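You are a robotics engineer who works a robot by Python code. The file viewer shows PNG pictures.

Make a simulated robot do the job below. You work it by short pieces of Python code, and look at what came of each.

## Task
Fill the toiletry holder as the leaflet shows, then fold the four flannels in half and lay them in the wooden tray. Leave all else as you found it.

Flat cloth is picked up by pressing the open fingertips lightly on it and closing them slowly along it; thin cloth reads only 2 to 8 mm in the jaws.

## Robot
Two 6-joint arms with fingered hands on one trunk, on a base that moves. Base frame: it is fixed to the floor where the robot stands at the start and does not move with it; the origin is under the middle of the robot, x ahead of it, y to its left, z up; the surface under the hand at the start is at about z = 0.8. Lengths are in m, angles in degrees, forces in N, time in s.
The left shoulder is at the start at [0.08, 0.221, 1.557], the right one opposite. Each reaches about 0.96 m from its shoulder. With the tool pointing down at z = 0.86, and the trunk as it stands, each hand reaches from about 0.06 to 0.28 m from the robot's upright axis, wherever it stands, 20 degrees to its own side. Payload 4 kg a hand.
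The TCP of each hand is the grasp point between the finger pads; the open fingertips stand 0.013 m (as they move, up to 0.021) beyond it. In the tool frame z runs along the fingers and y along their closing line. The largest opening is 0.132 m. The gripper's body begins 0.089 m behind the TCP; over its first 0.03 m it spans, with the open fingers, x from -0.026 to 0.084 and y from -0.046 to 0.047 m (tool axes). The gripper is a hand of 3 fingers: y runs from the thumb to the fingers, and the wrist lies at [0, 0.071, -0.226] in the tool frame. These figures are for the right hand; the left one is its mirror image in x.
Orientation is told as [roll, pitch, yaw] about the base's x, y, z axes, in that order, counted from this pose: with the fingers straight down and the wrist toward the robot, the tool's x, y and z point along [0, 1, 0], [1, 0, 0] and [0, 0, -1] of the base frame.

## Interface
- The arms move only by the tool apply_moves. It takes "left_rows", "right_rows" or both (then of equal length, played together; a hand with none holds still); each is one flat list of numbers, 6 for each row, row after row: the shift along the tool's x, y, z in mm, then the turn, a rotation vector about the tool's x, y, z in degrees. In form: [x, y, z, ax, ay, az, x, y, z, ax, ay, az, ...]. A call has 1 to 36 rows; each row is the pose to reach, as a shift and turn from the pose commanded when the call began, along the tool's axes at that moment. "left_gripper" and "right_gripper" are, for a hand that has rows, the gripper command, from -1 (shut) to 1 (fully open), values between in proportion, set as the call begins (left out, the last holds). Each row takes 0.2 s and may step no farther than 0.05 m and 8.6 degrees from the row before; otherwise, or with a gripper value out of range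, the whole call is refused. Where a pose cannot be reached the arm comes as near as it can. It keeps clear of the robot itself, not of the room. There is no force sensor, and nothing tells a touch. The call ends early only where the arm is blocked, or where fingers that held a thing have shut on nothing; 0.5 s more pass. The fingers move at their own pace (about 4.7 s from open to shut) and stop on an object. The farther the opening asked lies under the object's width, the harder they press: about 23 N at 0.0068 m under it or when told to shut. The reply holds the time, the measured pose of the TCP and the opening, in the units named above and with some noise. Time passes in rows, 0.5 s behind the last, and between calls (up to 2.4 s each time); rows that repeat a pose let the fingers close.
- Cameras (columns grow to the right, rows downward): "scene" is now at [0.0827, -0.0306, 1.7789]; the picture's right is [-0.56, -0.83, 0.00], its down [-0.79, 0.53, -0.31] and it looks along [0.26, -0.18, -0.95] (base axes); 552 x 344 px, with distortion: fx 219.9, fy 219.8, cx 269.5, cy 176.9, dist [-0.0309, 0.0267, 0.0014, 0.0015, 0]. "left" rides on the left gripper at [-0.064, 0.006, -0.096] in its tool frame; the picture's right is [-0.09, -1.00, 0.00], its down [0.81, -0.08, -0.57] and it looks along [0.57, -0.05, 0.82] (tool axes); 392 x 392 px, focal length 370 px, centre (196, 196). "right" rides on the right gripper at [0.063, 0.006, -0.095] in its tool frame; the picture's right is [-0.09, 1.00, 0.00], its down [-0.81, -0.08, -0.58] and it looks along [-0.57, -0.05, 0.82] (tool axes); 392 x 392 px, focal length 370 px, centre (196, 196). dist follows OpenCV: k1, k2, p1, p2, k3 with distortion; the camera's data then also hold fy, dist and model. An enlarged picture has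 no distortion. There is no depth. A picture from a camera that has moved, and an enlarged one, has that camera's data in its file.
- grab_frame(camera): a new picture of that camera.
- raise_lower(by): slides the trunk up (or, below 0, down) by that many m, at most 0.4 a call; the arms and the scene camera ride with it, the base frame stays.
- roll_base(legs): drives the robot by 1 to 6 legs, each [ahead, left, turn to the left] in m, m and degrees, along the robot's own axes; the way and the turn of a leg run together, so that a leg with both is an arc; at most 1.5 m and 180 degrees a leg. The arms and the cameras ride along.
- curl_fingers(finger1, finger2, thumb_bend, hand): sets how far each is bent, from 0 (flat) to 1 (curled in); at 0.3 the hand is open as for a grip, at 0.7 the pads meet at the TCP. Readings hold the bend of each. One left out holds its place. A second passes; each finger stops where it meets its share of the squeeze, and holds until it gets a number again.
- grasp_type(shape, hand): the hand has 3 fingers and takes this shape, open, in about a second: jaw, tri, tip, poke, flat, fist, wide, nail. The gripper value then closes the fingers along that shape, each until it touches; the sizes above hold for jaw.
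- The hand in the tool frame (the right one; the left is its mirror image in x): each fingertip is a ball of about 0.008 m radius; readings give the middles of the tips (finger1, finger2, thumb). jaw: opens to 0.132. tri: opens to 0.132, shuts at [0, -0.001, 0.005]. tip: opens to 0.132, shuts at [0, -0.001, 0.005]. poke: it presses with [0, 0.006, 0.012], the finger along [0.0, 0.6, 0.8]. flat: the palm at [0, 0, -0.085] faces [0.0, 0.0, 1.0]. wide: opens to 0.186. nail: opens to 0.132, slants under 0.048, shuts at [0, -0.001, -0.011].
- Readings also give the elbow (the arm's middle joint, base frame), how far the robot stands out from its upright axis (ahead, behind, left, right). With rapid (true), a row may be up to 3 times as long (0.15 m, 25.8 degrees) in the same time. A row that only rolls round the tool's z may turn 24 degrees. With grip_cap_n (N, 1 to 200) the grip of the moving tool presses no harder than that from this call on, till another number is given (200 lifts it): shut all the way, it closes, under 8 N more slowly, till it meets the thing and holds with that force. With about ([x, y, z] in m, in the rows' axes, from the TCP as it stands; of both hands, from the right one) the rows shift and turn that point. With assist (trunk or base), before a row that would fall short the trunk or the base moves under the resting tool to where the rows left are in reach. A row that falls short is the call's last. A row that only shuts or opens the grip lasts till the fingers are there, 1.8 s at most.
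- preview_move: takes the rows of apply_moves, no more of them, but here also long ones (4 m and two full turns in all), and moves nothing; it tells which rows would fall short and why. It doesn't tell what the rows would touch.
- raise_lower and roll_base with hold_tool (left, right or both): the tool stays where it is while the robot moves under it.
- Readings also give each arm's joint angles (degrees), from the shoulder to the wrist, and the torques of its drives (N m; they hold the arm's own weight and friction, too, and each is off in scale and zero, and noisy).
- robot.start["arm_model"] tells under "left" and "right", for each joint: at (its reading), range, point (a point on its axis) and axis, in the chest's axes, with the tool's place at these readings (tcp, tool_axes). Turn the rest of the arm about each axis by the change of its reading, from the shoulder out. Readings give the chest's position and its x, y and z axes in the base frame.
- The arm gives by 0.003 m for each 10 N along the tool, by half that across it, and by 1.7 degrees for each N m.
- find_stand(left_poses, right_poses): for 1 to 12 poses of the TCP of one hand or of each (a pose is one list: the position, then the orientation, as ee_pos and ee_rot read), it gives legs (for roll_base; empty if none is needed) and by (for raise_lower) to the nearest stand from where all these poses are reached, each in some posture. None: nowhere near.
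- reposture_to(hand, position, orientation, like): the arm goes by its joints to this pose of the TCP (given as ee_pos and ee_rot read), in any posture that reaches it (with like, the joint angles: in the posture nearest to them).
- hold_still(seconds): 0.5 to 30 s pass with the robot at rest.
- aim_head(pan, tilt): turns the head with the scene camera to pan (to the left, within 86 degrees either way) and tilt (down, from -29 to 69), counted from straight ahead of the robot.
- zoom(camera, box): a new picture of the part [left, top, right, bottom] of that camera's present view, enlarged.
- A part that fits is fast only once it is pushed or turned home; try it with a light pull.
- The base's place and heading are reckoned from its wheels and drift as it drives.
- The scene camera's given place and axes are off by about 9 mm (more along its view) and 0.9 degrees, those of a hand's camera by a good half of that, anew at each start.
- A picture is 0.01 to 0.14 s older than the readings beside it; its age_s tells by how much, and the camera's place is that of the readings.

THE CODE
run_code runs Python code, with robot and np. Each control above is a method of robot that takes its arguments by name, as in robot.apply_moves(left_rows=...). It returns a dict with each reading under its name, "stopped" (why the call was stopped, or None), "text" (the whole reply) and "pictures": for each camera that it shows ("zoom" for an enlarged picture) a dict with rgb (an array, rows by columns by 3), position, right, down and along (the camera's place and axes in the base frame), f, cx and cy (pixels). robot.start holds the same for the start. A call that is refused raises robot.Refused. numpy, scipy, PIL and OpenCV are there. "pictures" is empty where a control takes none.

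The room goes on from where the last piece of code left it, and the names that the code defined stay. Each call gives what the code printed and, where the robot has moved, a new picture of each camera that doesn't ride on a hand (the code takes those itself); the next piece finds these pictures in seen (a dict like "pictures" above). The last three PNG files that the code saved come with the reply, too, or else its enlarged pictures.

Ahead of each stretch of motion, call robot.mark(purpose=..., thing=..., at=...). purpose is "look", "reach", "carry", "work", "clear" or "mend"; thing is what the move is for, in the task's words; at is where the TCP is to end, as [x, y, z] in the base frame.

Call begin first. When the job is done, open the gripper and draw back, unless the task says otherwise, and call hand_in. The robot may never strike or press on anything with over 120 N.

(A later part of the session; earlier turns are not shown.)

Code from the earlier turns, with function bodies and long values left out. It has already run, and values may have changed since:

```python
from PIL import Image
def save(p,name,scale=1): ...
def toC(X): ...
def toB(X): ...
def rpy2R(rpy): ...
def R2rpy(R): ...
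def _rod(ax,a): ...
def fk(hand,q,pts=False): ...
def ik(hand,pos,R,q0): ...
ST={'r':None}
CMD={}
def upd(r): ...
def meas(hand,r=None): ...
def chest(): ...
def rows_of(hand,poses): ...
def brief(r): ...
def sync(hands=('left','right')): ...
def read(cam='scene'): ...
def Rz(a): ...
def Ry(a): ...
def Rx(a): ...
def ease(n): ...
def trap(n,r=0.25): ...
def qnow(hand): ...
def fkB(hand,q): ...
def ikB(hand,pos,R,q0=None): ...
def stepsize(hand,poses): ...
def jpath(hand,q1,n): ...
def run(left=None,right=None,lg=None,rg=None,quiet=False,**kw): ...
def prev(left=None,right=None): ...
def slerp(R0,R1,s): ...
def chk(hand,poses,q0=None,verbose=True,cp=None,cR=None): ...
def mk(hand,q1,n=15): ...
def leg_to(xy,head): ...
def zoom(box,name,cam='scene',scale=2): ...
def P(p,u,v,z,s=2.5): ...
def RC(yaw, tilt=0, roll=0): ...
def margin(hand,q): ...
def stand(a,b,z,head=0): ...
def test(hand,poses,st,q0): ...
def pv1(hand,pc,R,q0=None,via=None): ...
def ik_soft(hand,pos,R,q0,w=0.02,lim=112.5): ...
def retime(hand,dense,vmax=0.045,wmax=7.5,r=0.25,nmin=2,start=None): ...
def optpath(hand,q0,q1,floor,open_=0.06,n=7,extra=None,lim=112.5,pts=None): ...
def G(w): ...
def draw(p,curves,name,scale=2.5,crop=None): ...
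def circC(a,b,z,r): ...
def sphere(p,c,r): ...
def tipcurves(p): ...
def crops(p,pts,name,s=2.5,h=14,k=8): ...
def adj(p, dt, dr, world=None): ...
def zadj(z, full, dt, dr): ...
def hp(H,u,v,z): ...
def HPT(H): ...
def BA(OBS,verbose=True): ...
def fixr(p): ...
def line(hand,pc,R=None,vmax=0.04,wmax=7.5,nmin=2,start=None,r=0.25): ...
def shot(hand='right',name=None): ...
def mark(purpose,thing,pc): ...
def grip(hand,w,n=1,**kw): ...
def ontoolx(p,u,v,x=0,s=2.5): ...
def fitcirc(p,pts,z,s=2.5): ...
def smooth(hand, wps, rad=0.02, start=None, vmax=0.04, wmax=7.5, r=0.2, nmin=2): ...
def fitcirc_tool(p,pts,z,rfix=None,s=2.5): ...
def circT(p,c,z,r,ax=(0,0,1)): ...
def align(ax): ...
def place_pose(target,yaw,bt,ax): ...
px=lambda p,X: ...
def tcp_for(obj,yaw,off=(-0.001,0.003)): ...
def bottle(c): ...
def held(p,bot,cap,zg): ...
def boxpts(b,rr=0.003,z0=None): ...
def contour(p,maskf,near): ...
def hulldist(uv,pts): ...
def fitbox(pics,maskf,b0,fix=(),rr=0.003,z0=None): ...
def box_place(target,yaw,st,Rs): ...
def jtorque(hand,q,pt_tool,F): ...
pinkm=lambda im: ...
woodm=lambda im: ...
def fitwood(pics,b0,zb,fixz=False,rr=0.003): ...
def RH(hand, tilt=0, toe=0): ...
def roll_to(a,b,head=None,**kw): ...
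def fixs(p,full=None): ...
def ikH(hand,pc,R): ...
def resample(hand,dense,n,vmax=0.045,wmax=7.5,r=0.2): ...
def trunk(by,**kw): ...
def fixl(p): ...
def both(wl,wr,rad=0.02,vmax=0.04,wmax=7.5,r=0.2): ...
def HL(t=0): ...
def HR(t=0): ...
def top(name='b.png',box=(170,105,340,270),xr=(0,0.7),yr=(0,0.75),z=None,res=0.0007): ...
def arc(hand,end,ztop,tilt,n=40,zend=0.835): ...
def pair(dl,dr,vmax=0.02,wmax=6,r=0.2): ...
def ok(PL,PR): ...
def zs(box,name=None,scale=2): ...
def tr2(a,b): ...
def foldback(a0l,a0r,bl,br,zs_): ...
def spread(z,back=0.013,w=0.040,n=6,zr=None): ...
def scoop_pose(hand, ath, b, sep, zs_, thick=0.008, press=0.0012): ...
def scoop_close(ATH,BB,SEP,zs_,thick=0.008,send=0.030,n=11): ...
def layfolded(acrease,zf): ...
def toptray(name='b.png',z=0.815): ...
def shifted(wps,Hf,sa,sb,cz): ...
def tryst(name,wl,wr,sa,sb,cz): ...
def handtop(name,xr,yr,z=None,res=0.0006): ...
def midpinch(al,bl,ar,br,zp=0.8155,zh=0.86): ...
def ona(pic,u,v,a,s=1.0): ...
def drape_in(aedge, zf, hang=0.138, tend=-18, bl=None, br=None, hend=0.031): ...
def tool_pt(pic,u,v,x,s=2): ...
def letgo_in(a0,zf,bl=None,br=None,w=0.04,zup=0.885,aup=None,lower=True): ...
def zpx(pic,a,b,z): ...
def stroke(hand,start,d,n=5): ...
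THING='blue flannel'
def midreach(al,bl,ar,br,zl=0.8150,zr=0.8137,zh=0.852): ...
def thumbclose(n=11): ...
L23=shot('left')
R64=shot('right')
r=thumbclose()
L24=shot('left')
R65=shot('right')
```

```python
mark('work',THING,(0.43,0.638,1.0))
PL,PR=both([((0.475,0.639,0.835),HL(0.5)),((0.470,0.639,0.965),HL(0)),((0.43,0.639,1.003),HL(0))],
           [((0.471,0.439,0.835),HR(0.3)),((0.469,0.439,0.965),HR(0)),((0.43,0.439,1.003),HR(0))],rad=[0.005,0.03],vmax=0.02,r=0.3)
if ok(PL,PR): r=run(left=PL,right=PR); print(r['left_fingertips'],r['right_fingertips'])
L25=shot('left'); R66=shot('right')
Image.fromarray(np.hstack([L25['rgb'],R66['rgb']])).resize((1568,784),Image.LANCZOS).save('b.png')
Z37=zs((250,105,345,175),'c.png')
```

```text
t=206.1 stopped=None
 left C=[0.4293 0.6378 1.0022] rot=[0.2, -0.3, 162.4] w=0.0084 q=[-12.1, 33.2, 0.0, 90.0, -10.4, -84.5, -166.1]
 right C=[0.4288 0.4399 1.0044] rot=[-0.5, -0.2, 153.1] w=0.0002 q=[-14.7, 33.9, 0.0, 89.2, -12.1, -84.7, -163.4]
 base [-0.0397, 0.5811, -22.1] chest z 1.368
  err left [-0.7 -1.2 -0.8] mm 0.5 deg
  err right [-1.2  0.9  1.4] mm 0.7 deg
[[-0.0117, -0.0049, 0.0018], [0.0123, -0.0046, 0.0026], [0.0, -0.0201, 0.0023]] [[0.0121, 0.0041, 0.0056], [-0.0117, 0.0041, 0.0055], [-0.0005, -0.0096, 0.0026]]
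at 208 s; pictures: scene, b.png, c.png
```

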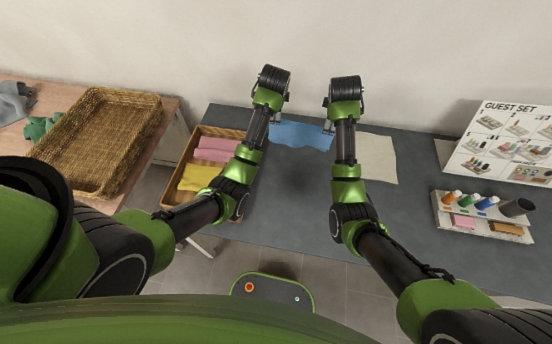

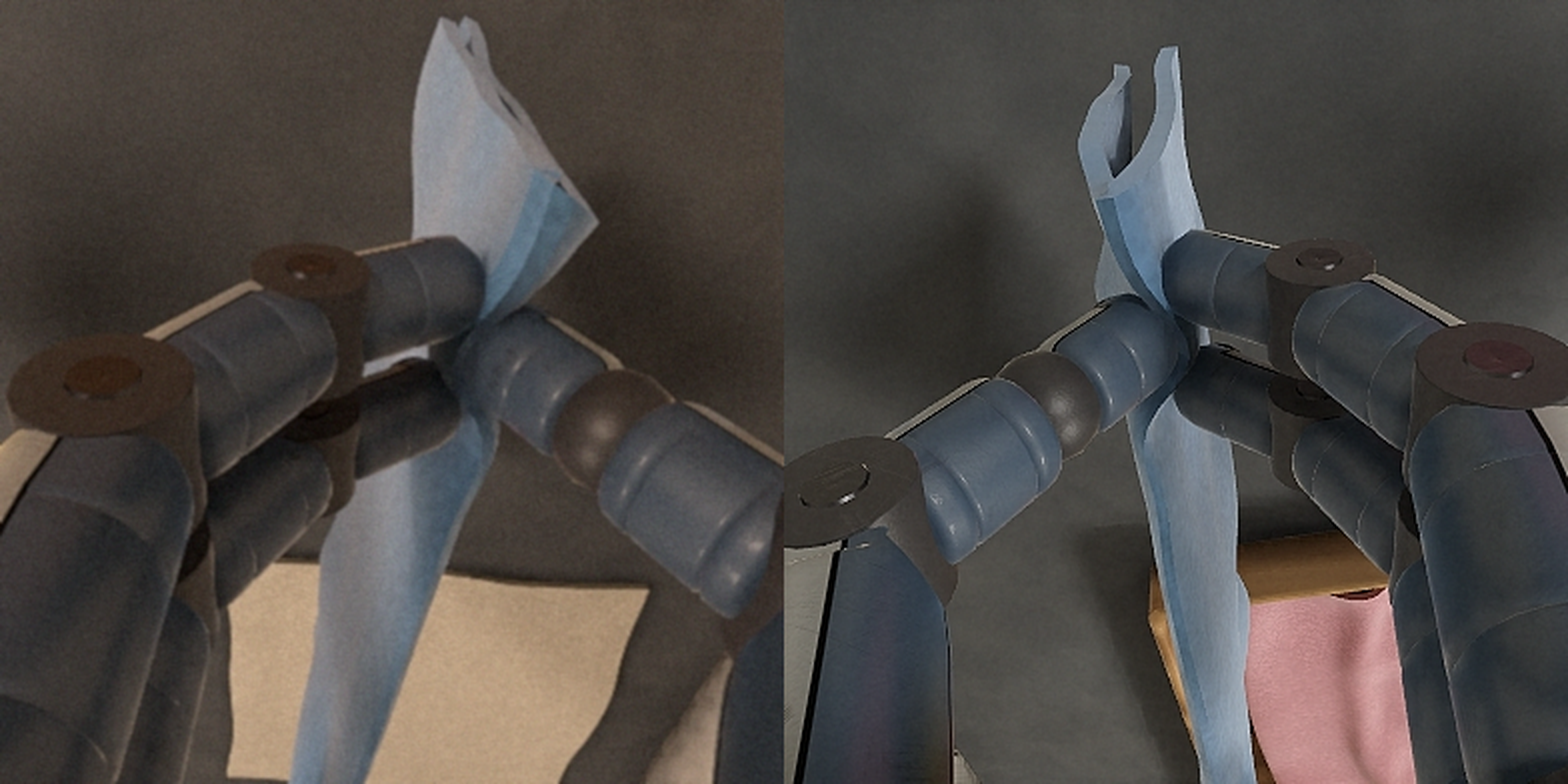

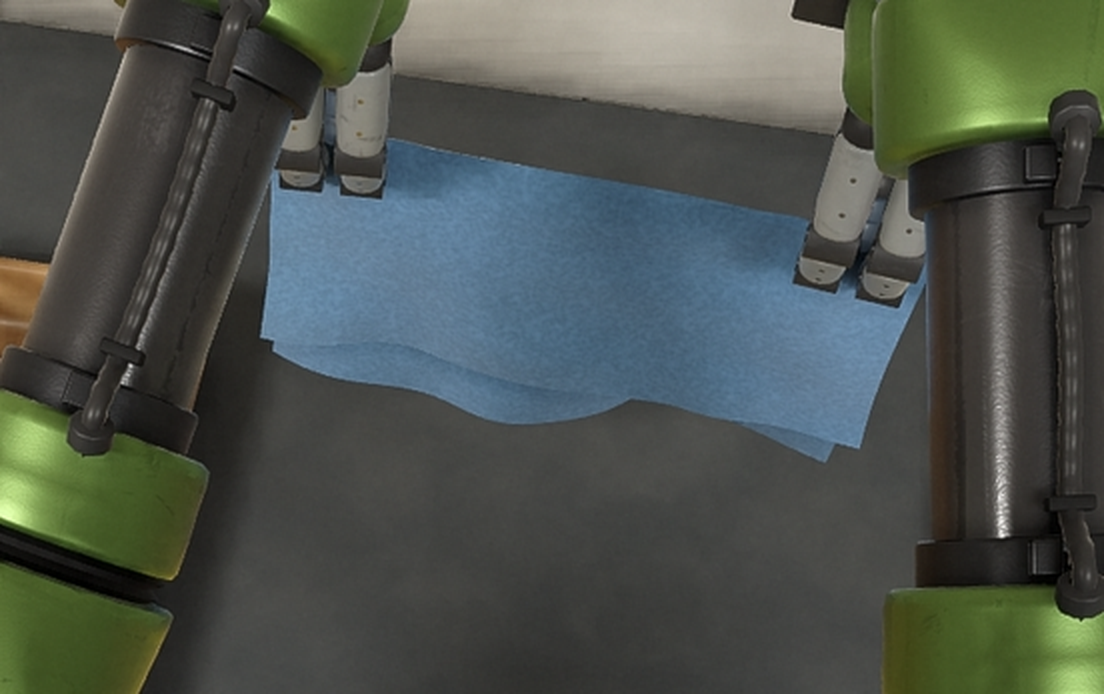

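```python
L25c=fixl(L25); R66c=fixr(R66)
print('left near',tr2((Z37,262,337,2),(L25c,443,19,2)))
print('left far',tr2((Z37,273,351,2),(L25c,466,18,2)))
print('right near',tr2((Z37,860,447,2),(R66c,386,48,2)))
print('right far',tr2((Z37,826,461,2),(R66c,338,66,2)))
print([ona(Z37,u,v,0.44,2) for u,v in ((520,423),(520,384),(380,385),(380,343),(700,410))])
```

```text
left near (array([0.4383, 0.6684, 0.8792]), np.float64(0.002))
left far (array([0.447 , 0.6662, 0.8594]), np.float64(0.0029))
right near (array([0.4273, 0.4124, 0.8901]), np.float64(0.0017))
right far (array([0.4448, 0.4207, 0.8556]), np.float64(0.0024))
[array([0.44  , 0.551 , 0.8497]), array([0.44  , 0.5537, 0.8764]), array([0.44  , 0.6139, 0.8594]), array([0.44  , 0.6152, 0.8877]), array([0.44  , 0.4769, 0.8794])]
at 208 s; pictures: none, as the robot has not moved
```

```python
mark('carry',THING,(0.16,0.96,1.015))
PL,PR=both([((0.36,0.631,1.018),HL(1)),((0.150,0.622,1.015),HL(3))],[((0.367,0.431,1.018),HR(1)),((0.158,0.423,1.013),HR(3))],rad=0.04,vmax=0.035,r=0.3)
chk('left',PL); chk('right',PR)
if ok(PL,PR):
    r=run(left=PL,right=PR)
    if not r['stopped']:
        r=roll_to(-0.257,0.865); print(brief(r))
Z38=top('a.png',box=(215,105,365,255),xr=(0.03,0.55),yr=(0.63,1.08),z=0.815,res=0.0005)
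handtop('b.png',(0.05,0.34),(0.68,1.03),z=0.816,res=0.00045);
```

```text
left worst 0.0000 min [ -26.    3.    0.   90.  -19. -109. -166.] max [ -12.   33.    0.  139.  -11.  -84. -161.] maxstep [2. 4. 0. 7. 1. 4. 1.]
right worst 0.0000 min [ -25.    4.    0.   88.  -19. -108. -164.] max [ -15.   34.    0.  138.  -13.  -84. -161.] maxstep [2. 4. 0. 7. 1. 4. 1.]
t=211.1 stopped=None
 left C=[0.1501 0.6212 1.0153] rot=[-0.2, -3.0, 162.7] w=0.0082 q=[-26.1, 3.2, 0.0, 139.6, -19.2, -108.8, -161.1]
 right C=[0.1573 0.4227 1.0145] rot=[0.0, -2.8, 153.1] w=0.0002 q=[-24.5, 3.4, 0.0, 139.2, -18.2, -108.0, -161.7]
 base [-0.0397, 0.5811, -22.1] chest z 1.368
  err left [ 0.1 -0.8  0.3] mm 0.1 deg
  err right [-0.7 -0.3  1.5] mm 0.5 deg
base C [-0.2553  0.8641] -21.9 None
t=213.3 stopped=None
 left C=[0.1476 0.964  1.0153] rot=[0.0, -3.1, 162.7] w=0.0082 q=[-26.3, 3.3, 0.0, 139.6, -19.3, -109.0, -161.1]
 right C=[0.1555 0.7658 1.0149] rot=[0.2, -2.8, 153.3] w=0.0002 q=[-24.3, 3.3, 0.0, 139.3, -18.0, -108.0, -161.8]
 base [0.0917, 0.8963, -21.9] chest z 1.368
at 214 s; pictures: scene, a.png, b.png
```

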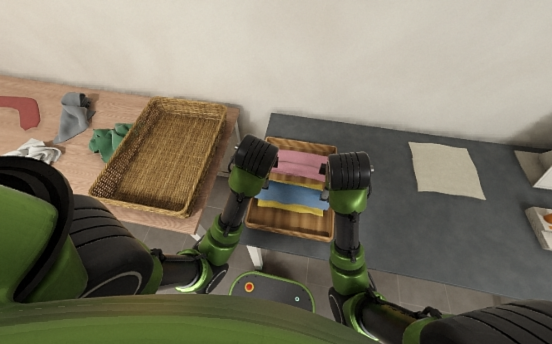

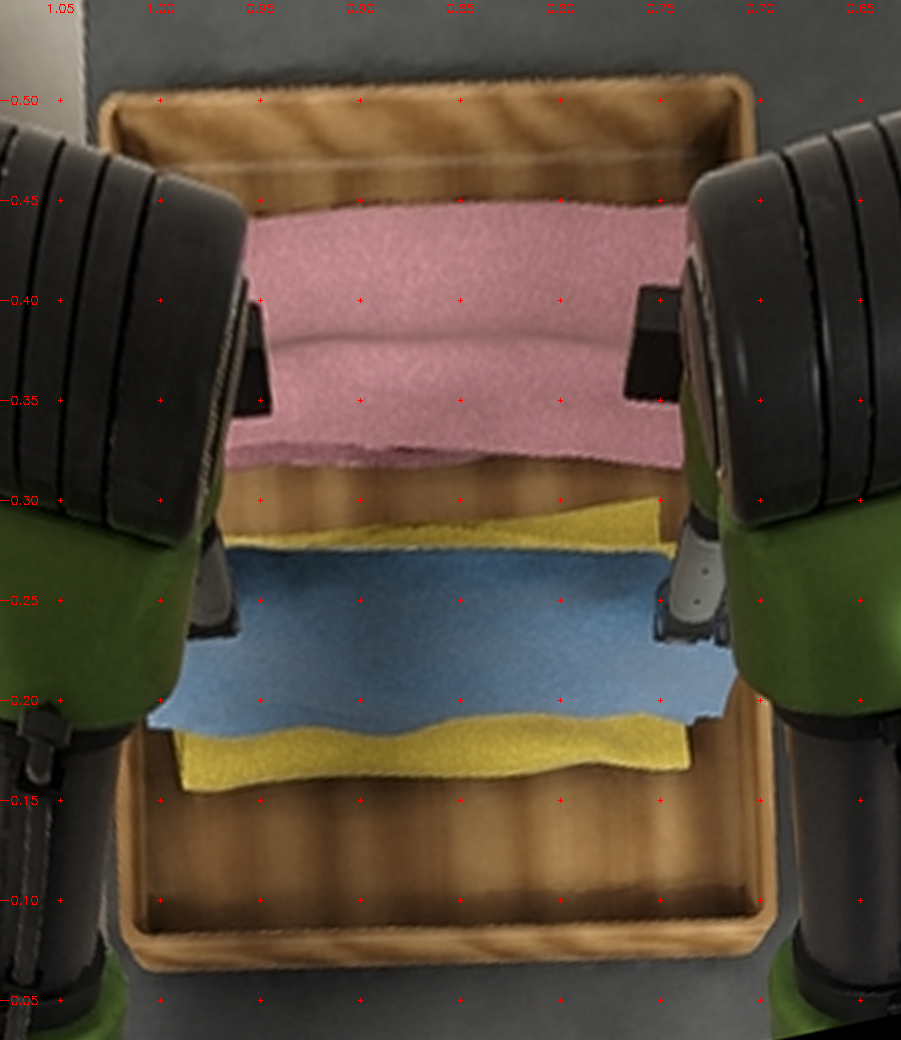

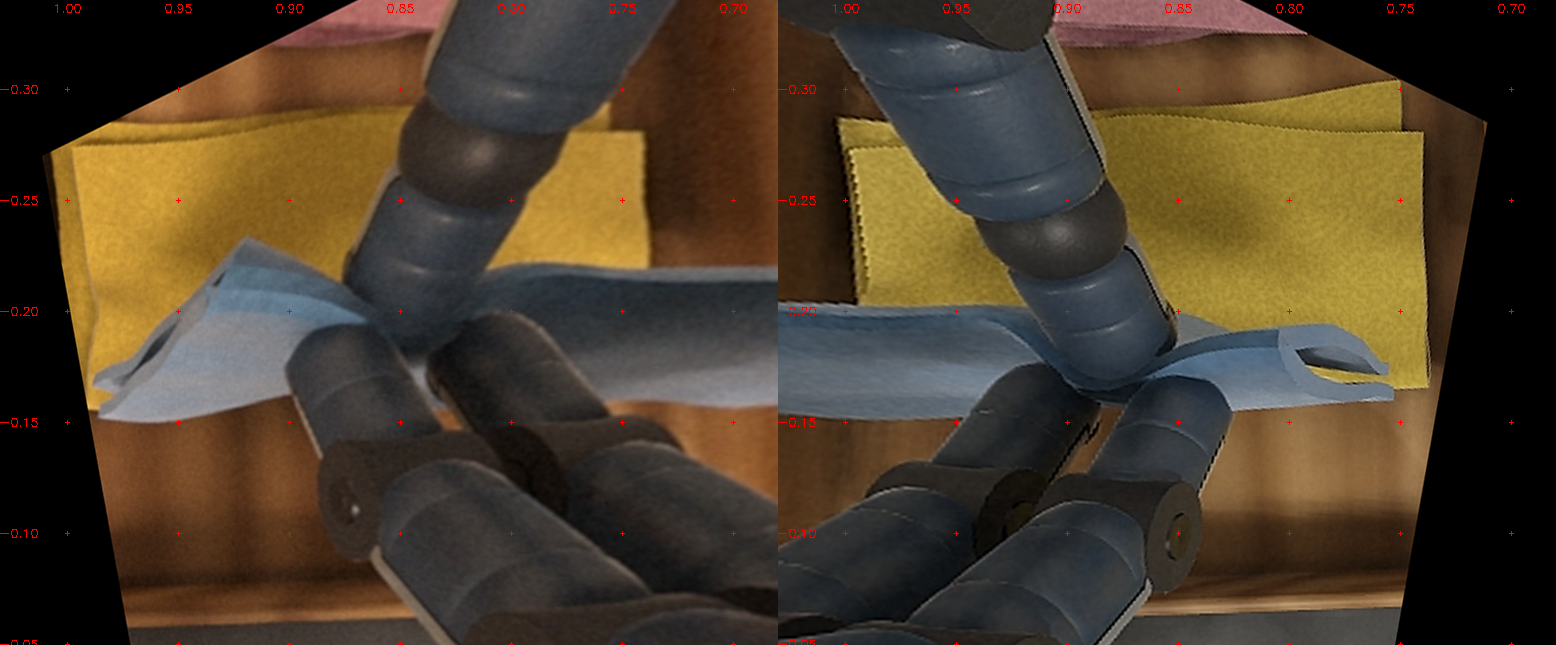

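```python
BLt,BRt=0.961,0.763; zf=0.817
def Wout(a0,b,Hf): return [((a0,b,zf+0.152),Hf(6)),((a0+0.008,b,zf+0.138),Hf(8)),((a0+0.026,b,zf+0.125),Hf(10)),((a0+0.033,b,zf+0.106),Hf(11)),((a0+0.058,b,zf+0.080),Hf(14))]
mark('carry',THING,(0.275,BLt,0.839))
PL,PR=both(Wout(0.1476,BLt,HL),Wout(0.1555,BRt,HR),rad=0.006,vmax=0.014,r=0.2)
chk('left',PL); chk('right',PR); print(len(PL))
if ok(PL,PR): r=run(left=PL,right=PR)
L26=shot('left'); R67=shot('right')
Image.fromarray(np.hstack([L26['rgb'],R67['rgb']])).resize((1568,784),Image.LANCZOS).save('b.png')
Z39=top('a.png',box=(235,150,345,240),xr=(0.06,0.36),yr=(0.66,1.06),z=0.82,res=0.0004)
```

```text
left worst 0.0000 min [ -26.    0.    0.  113.  -19. -108. -161.] max [ -20.    6.    0.  138.  -12.  -96. -159.] maxstep [1. 1. 0. 3. 1. 2. 1.]
right worst 0.0000 min [ -24.    0.    0.  112.  -18. -108. -161.] max [ -18.    7.    0.  138.  -11.  -95. -160.] maxstep [1. 1. 0. 3. 1. 2. 1.]
13
t=217.4 stopped=None
 left C=[0.2059 0.9571 0.8975] rot=[-1.2, -13.8, 162.6] w=0.0082 q=[-20.1, 5.7, 0.0, 113.9, -11.5, -95.6, -159.5]
 right C=[0.2132 0.7612 0.8986] rot=[0.5, -13.8, 153.3] w=0.0004 q=[-17.9, 5.9, 0.0, 113.9, -10.3, -95.3, -160.7]
 base [0.0915, 0.8959, -21.9] chest z 1.368
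  err left [ 0.3 -3.9  0.5] mm 0.3 deg
  err right [-0.3 -1.8  1.6] mm 0.9 deg
at 218 s; pictures: scene, b.png, a.png
```

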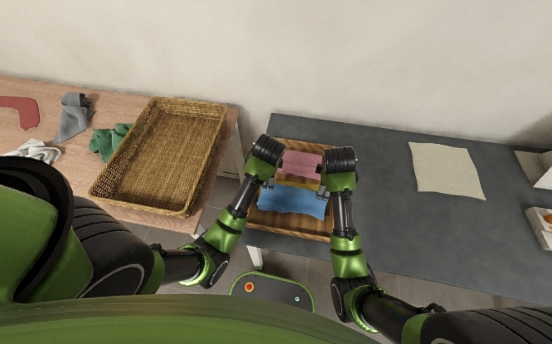

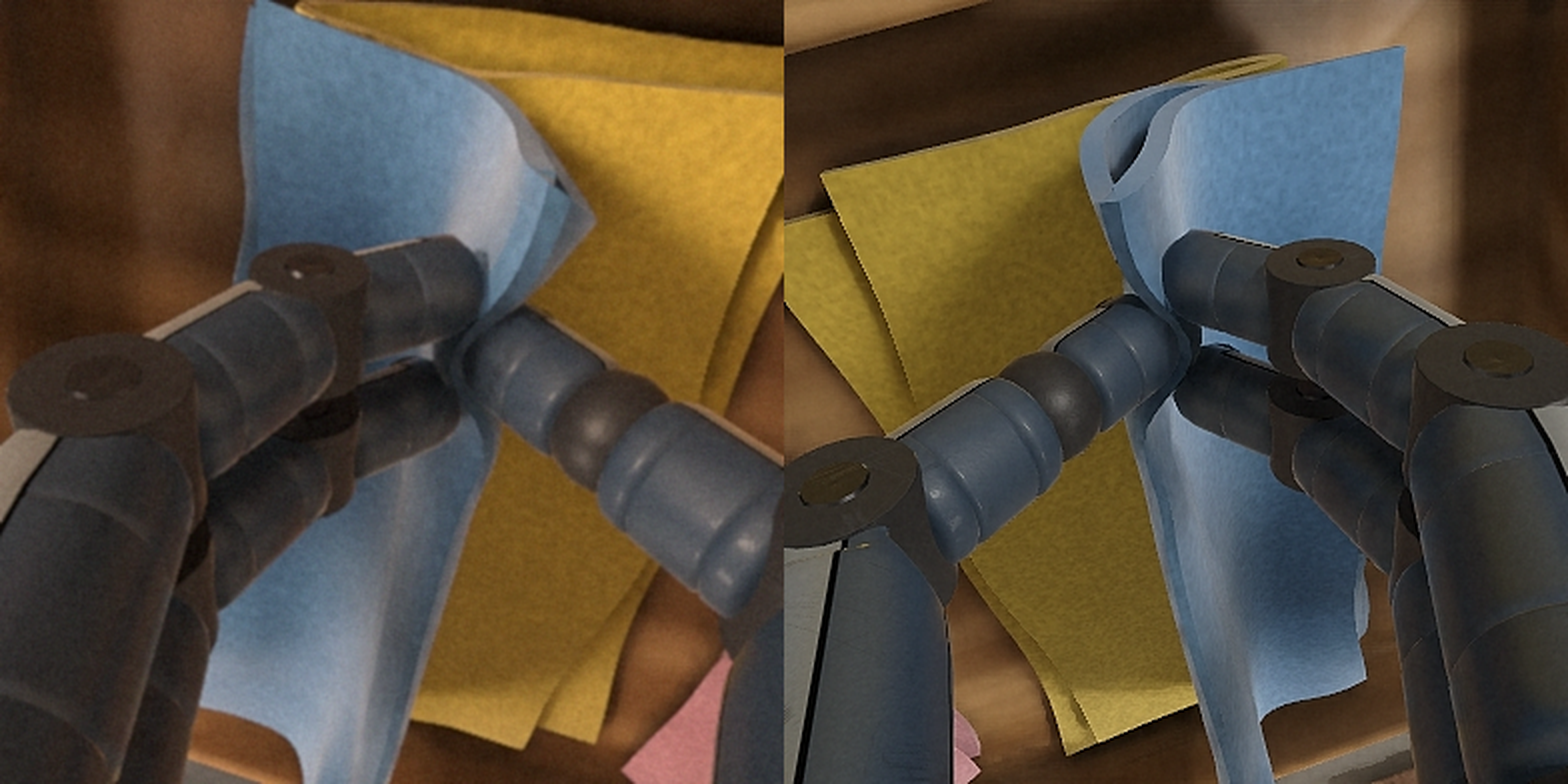

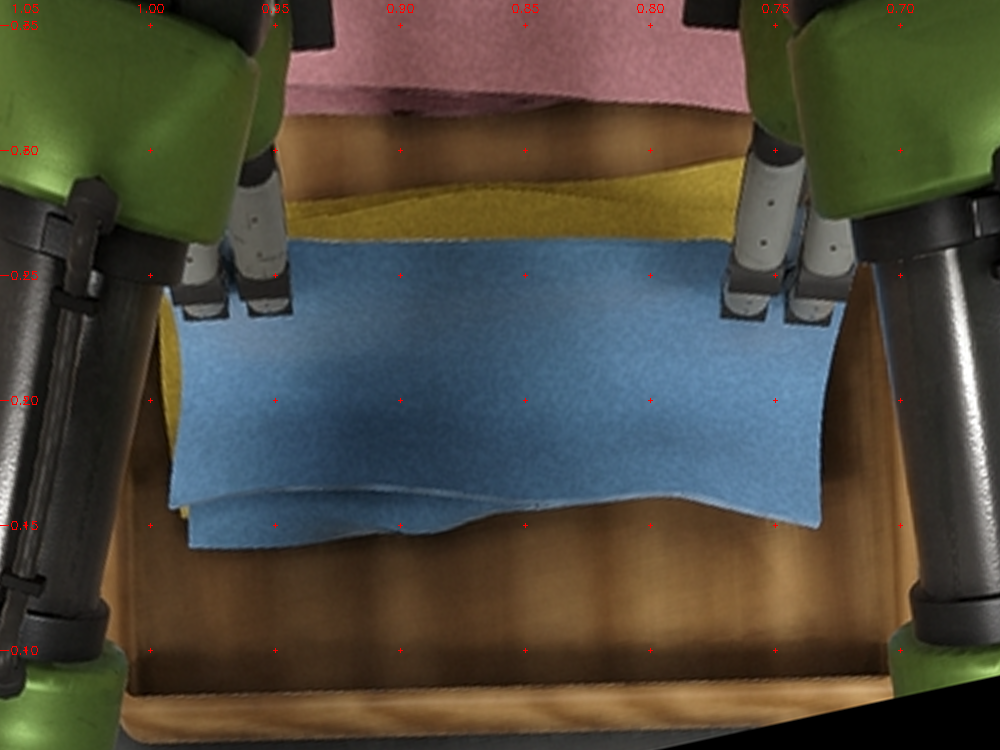

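```python
z1=zs((296,196,340,226),'a.png',scale=2.2)
zz=robot.zoom(camera='right',box=[130.,0.,330.,130.])['pictures']['zoom']; save(zz,'b.png',3)
zz=robot.zoom(camera='left',box=[60.,290.,260.,392.])['pictures']['zoom']; save(zz,'c.png',3)
```

```text
at 218 s; pictures: a.png, b.png, c.png
```

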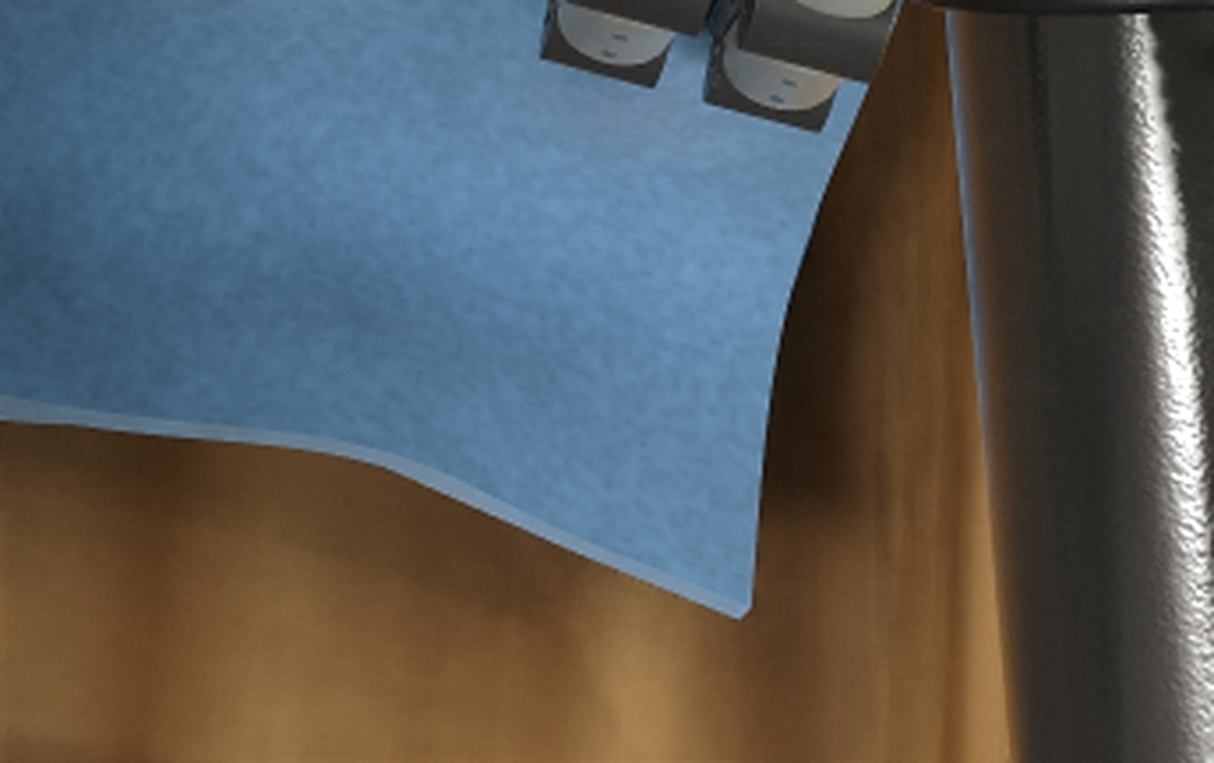

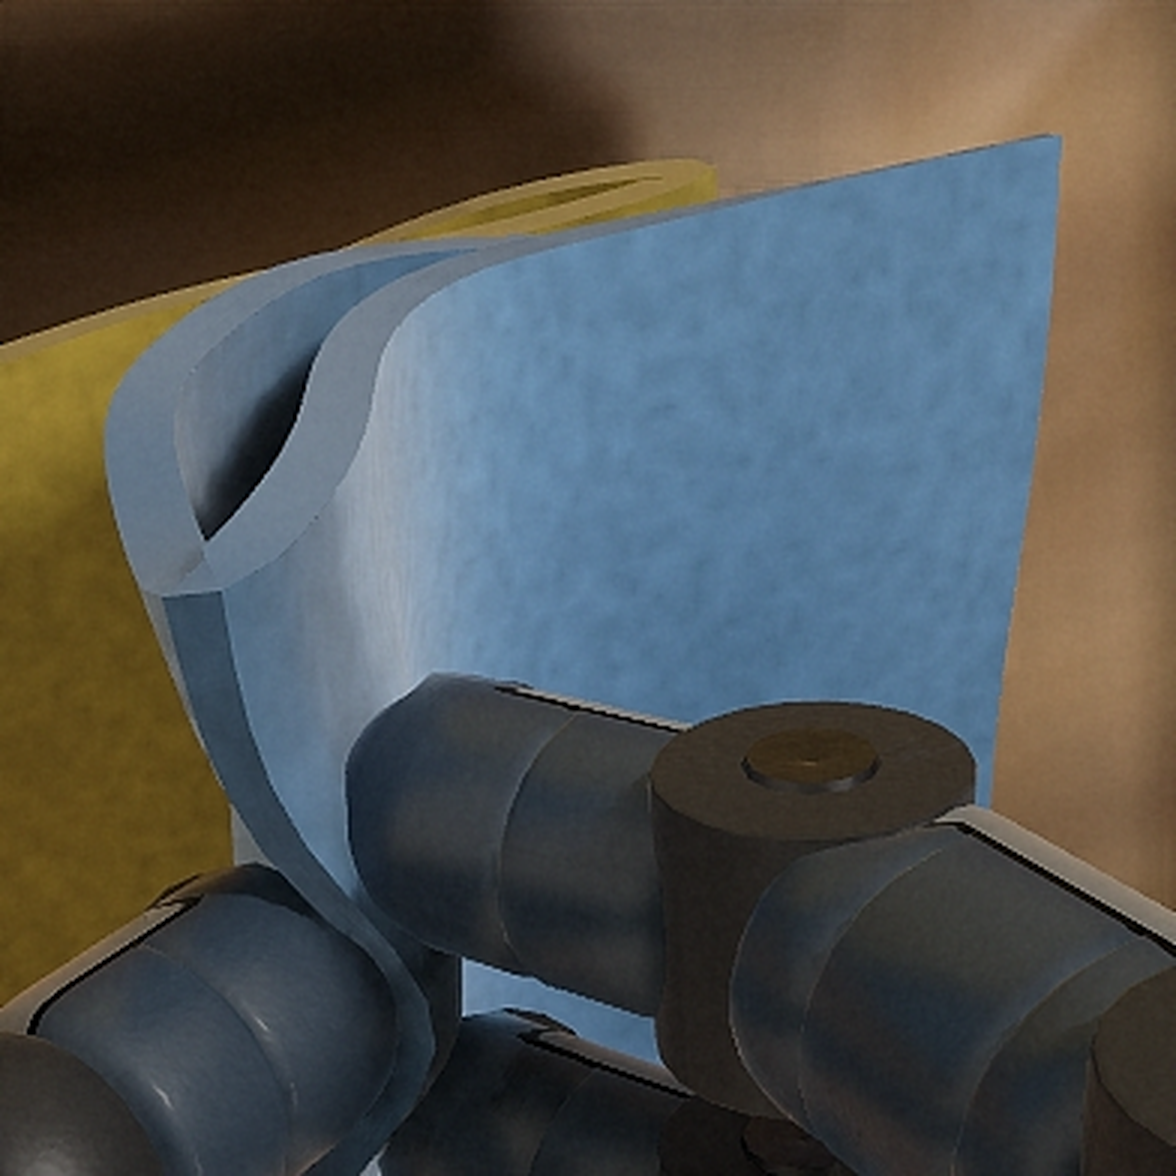

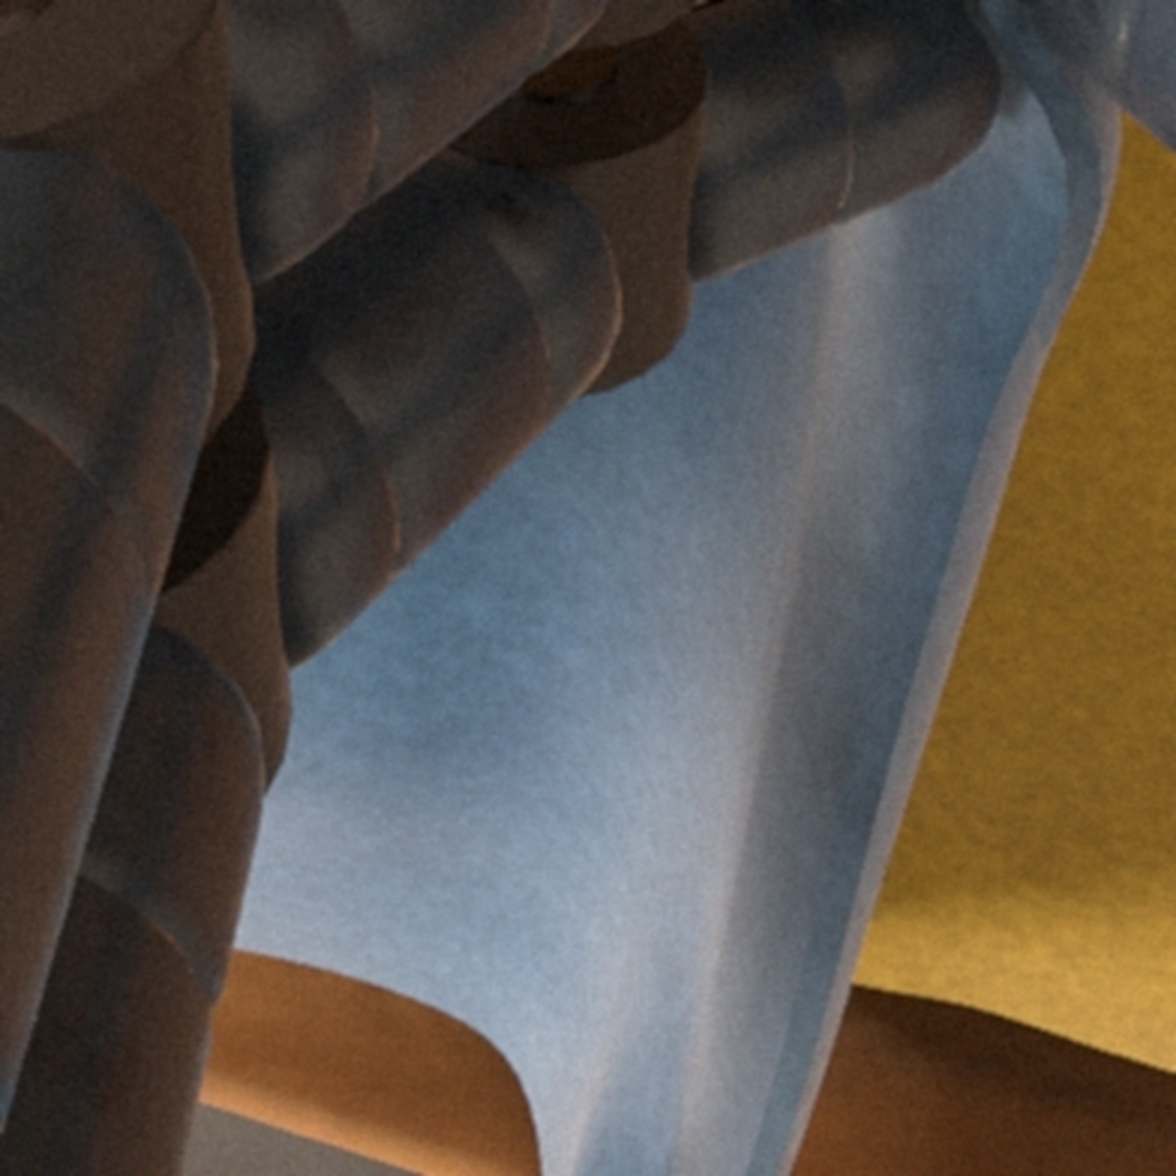

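```python
R67c=fixr(R67); L26c=fixl(L26)
print('top right',tr2((z1,748,608,2.2),(R67c,620,47,2)))
u=zpx(Z39,0.157,0.9925,0.82); print('top left',tr2((Z39,u[0],u[1],1),(R67c,578,648,2)), tr2((Z39,u[0],u[1],1),(L26c,256,0,2)))
u=zpx(Z39,0.141,0.9845,0.82); print('bottom left',tr2((Z39,u[0],u[1],1),(R67c,583,680,2)))
print('yellow crease right',P(R67c,502,60,0.815,2))
z2=zs((250,185,335,228),'a.png',scale=2.5)
im=z2['rgb'].astype(float); im=255*(np.clip(im/255,0,1)**0.55); Image.fromarray(im.astype(np.uint8)).resize((1380,int(im.shape[0]*2.5)),Image.LANCZOS).save('a.png')
```

```text
top right (array([0.1431, 0.7359, 0.8403]), np.float64(0.0001))
top left (array([0.1527, 0.9902, 0.8196]), np.float64(0.0046)) (array([0.1527, 0.992 , 0.8299]), np.float64(0.001))
bottom left (array([0.146 , 0.9874, 0.8281]), np.float64(0.0084))
yellow crease right [0.1622 0.7388 0.815 ]
at 218 s; pictures: a.png
```

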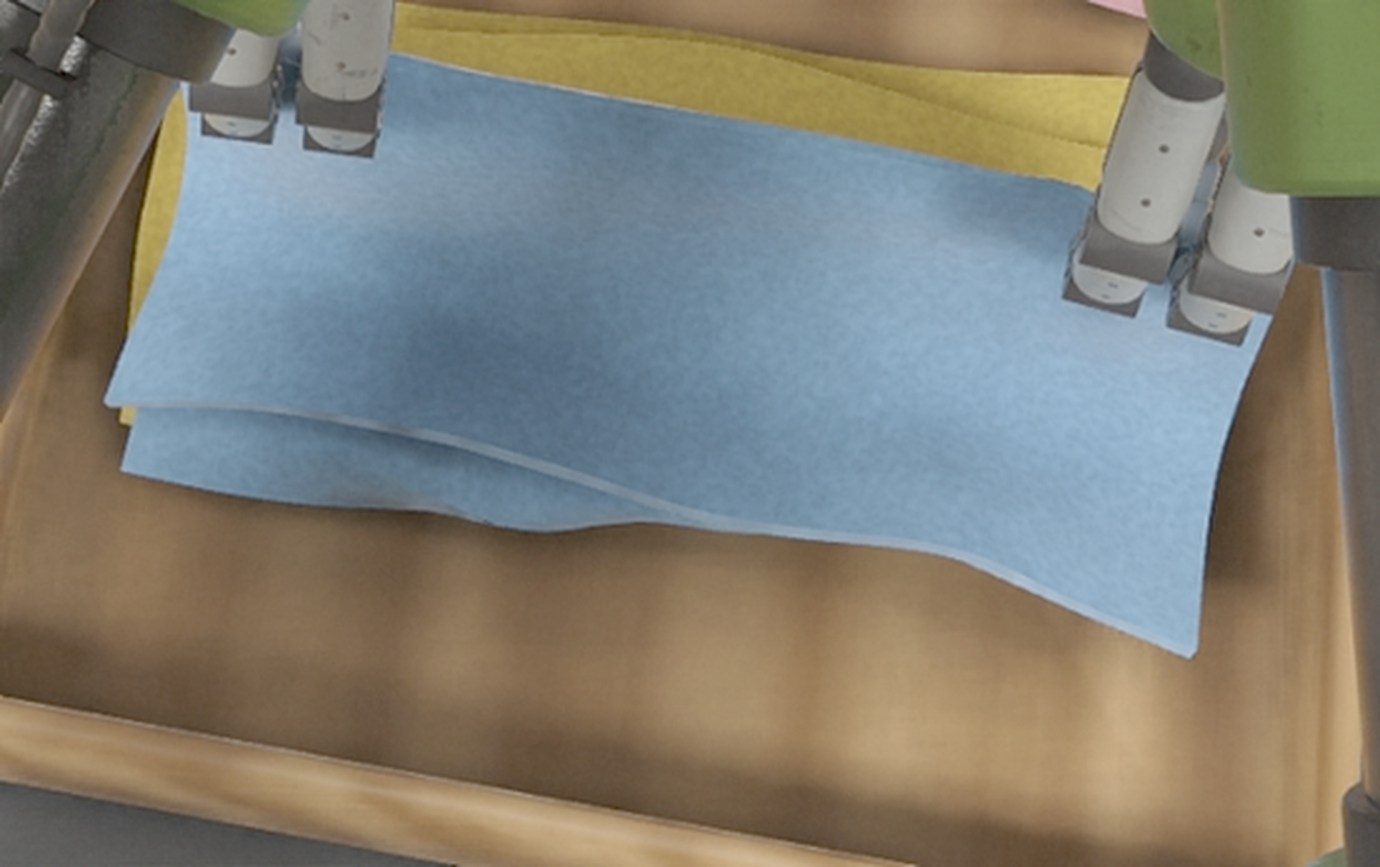

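```python
mark('mend',THING,(0.177,BLt,0.945))
def Wre(a0,b,Hf): return [((a0+0.03,b,0.955),Hf(9)),((a0+0.002,b,0.978),Hf(7)),((a0-0.006,b,0.965),Hf(7)),((a0+0.002,b,0.949),Hf(7)),((a0+0.047,b,0.944),Hf(7))]
PL,PR=both(Wre(0.130,BLt+0.002,HL),Wre(0.138,BRt+0.001,HR),rad=[0.02,0.008,0.008,0.008],vmax=0.014,r=0.15)
chk('left',PL); chk('right',PR); print(len(PL))
if ok(PL,PR): r=run(left=PL,right=PR)
L27=shot('left'); R68=shot('right')
Image.fromarray(np.hstack([L27['rgb'],R68['rgb']])).resize((1568,784),Image.LANCZOS).save('b.png')
z2=zs((245,175,340,228),'a.png',scale=2.5)
```

```text
left worst 0.0000 min [ -26.   -4.    0.  114.  -17. -105. -160.] max [ -19.    6.    0.  136.  -11.  -96. -158.] maxstep [1. 2. 0. 3. 1. 2. 1.]
right worst 0.0000 min [ -25.   -3.    0.  113.  -17. -105. -160.] max [ -18.    7.    0.  135.  -11.  -96. -158.] maxstep [1. 2. 0. 3. 1. 2. 1.]
16
t=221.2 stopped=None
 left C=[0.1765 0.9591 0.9447] rot=[-0.7, -7.0, 162.7] w=0.0082 q=[-23.1, 1.4, 0.0, 127.3, -15.3, -98.7, -159.0]
 right C=[0.184  0.7621 0.9454] rot=[0.1, -6.7, 153.3] w=0.0004 q=[-21.2, 1.4, 0.0, 127.4, -14.1, -97.9, -159.9]
 base [0.0915, 0.8959, -21.9] chest z 1.368
  err left [-0.5 -3.9  0.7] mm 0.1 deg
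  err right [-1.  -1.9  1.4] mm 0.8 deg
at 221 s; pictures: scene, b.png, a.png
```

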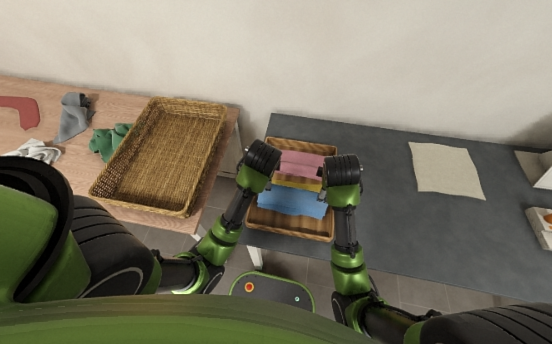

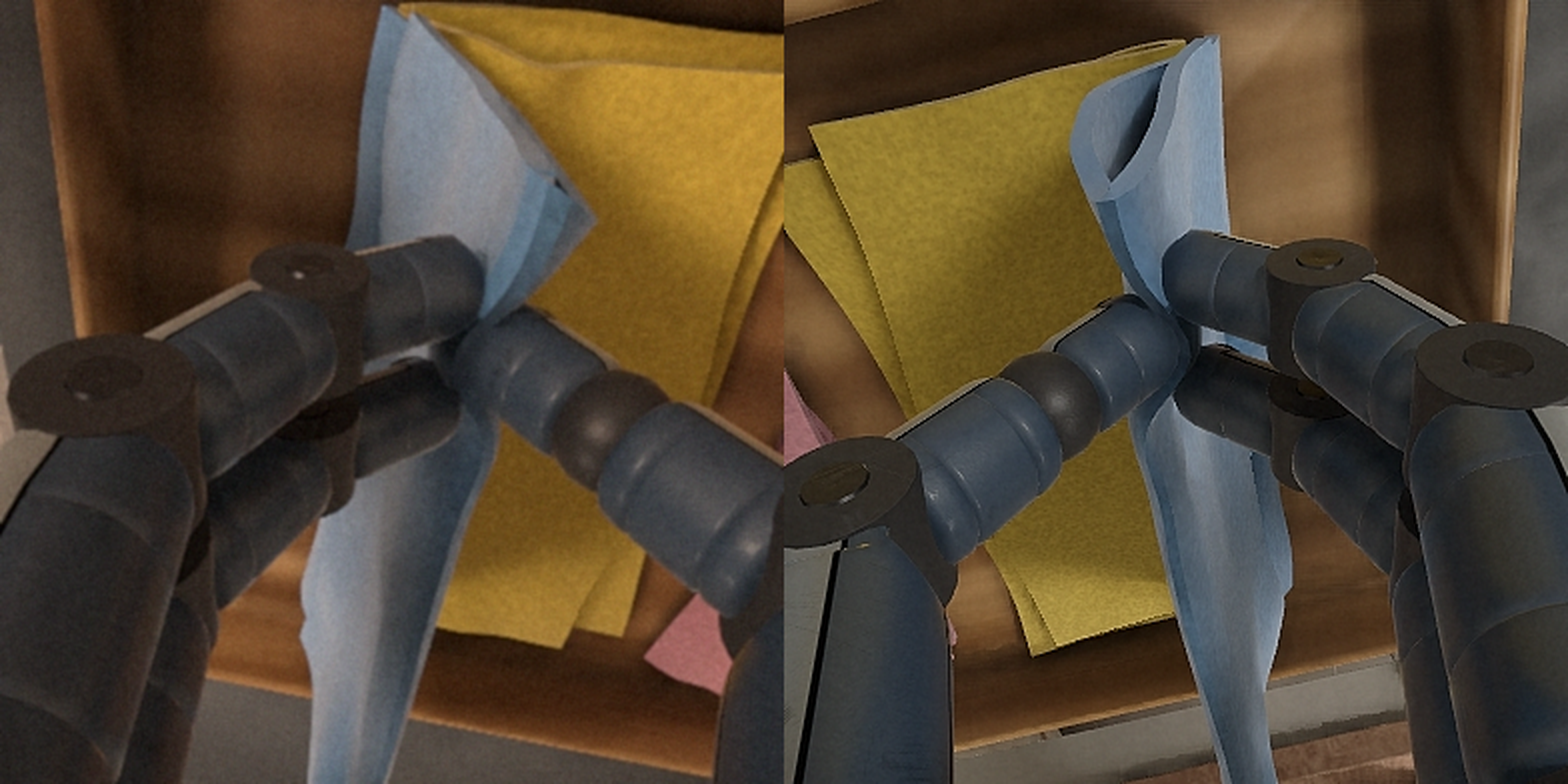

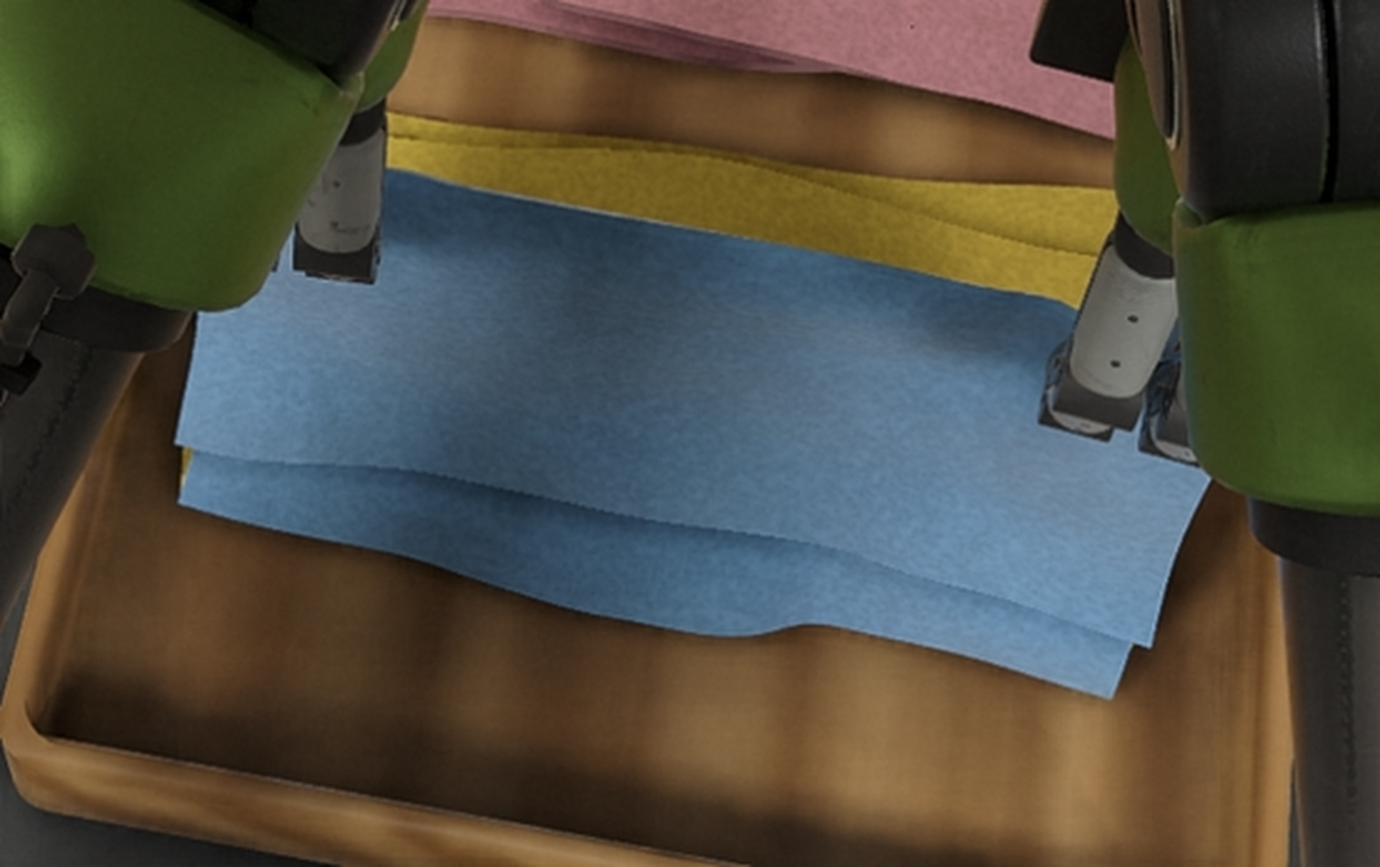

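```python
R68c=fixr(R68); L27c=fixl(L27)
print('top left',tr2((z2,176,443,2.5),(L27c,414,14,2)))
print('bot left',tr2((z2,179,503,2.5),(L27c,385,6,2)))
print('top right',tr2((z2,1152,648,2.5),(R68c,421,38,2)))
print('bot right',tr2((z2,1113,698,2.5),(R68c,433,37,2)))
print([P(z2,u,v,0.812,2.5) for u,v in ((400,555),(600,615),(750,636),(820,625),(1000,662))])
```

```text
top left (array([0.163, 0.992, 0.829]), np.float64(0.0013))
bot left (array([0.1533, 0.9899, 0.8114]), np.float64(0.0016))
top right (array([0.1603, 0.7339, 0.8343]), np.float64(0.0008))
bot right (array([0.1539, 0.7384, 0.8109]), np.float64(0.0009))
[array([0.152 , 0.9274, 0.812 ]), array([0.1469, 0.8724, 0.812 ]), array([0.1496, 0.8328, 0.812 ]), array([0.1565, 0.8153, 0.812 ]), array([0.1565, 0.7678, 0.812 ])]
at 221 s; pictures: none, as the robot has not moved
```

```python
mark('carry',THING,(0.266,BLt,0.841))
PL,PR=both([((0.189,BLt+0.002,0.925),HL(9)),((0.236,BLt+0.002,0.873),HL(16)),((0.266,BLt+0.002,0.841),HL(22))],
           [((0.196,BRt+0.001,0.924),HR(9)),((0.243,BRt+0.001,0.872),HR(16)),((0.272,BRt+0.001,0.840),HR(22))],rad=0.015,vmax=0.016,r=0.25)
chk('left',PL); chk('right',PR)
if ok(PL,PR): r=run(left=PL,right=PR)
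L28=shot('left'); R69=shot('right')
Image.fromarray(np.hstack([L28['rgb'],R69['rgb']])).resize((1568,784),Image.LANCZOS).save('b.png')
Z40=top('a.png',box=(235,150,345,240),xr=(0.06,0.36),yr=(0.66,1.06),z=0.823,res=0.0004)
```

```text
left worst 0.0000 min [ -22.    2.    0.   89.  -15.  -98. -162.] max [ -16.   17.    0.  126.   -8.  -89. -160.] maxstep [1. 2. 0. 5. 1. 1. 0.]
right worst 0.0000 min [ -21.    3.    0.   88.  -15.  -98. -161.] max [ -15.   17.    0.  125.   -8.  -89. -159.] maxstep [1. 2. 0. 5. 1. 1. 0.]
t=224.1 stopped=None
 left C=[0.2655 0.9595 0.8418] rot=[-2.1, -22.0, 162.9] w=0.0082 q=[-16.2, 16.2, 0.0, 90.3, -7.9, -90.0, -161.2]
 right C=[0.2717 0.7633 0.8424] rot=[1.3, -21.6, 153.1] w=0.0004 q=[-14.8, 16.2, 0.0, 90.5, -7.1, -89.4, -161.9]
 base [0.0915, 0.8959, -21.9] chest z 1.368
  err left [-0.5 -3.5  0.8] mm 0.3 deg
  err right [-0.3 -0.7  2.4] mm 0.9 deg
at 224 s; pictures: scene, b.png, a.png
```

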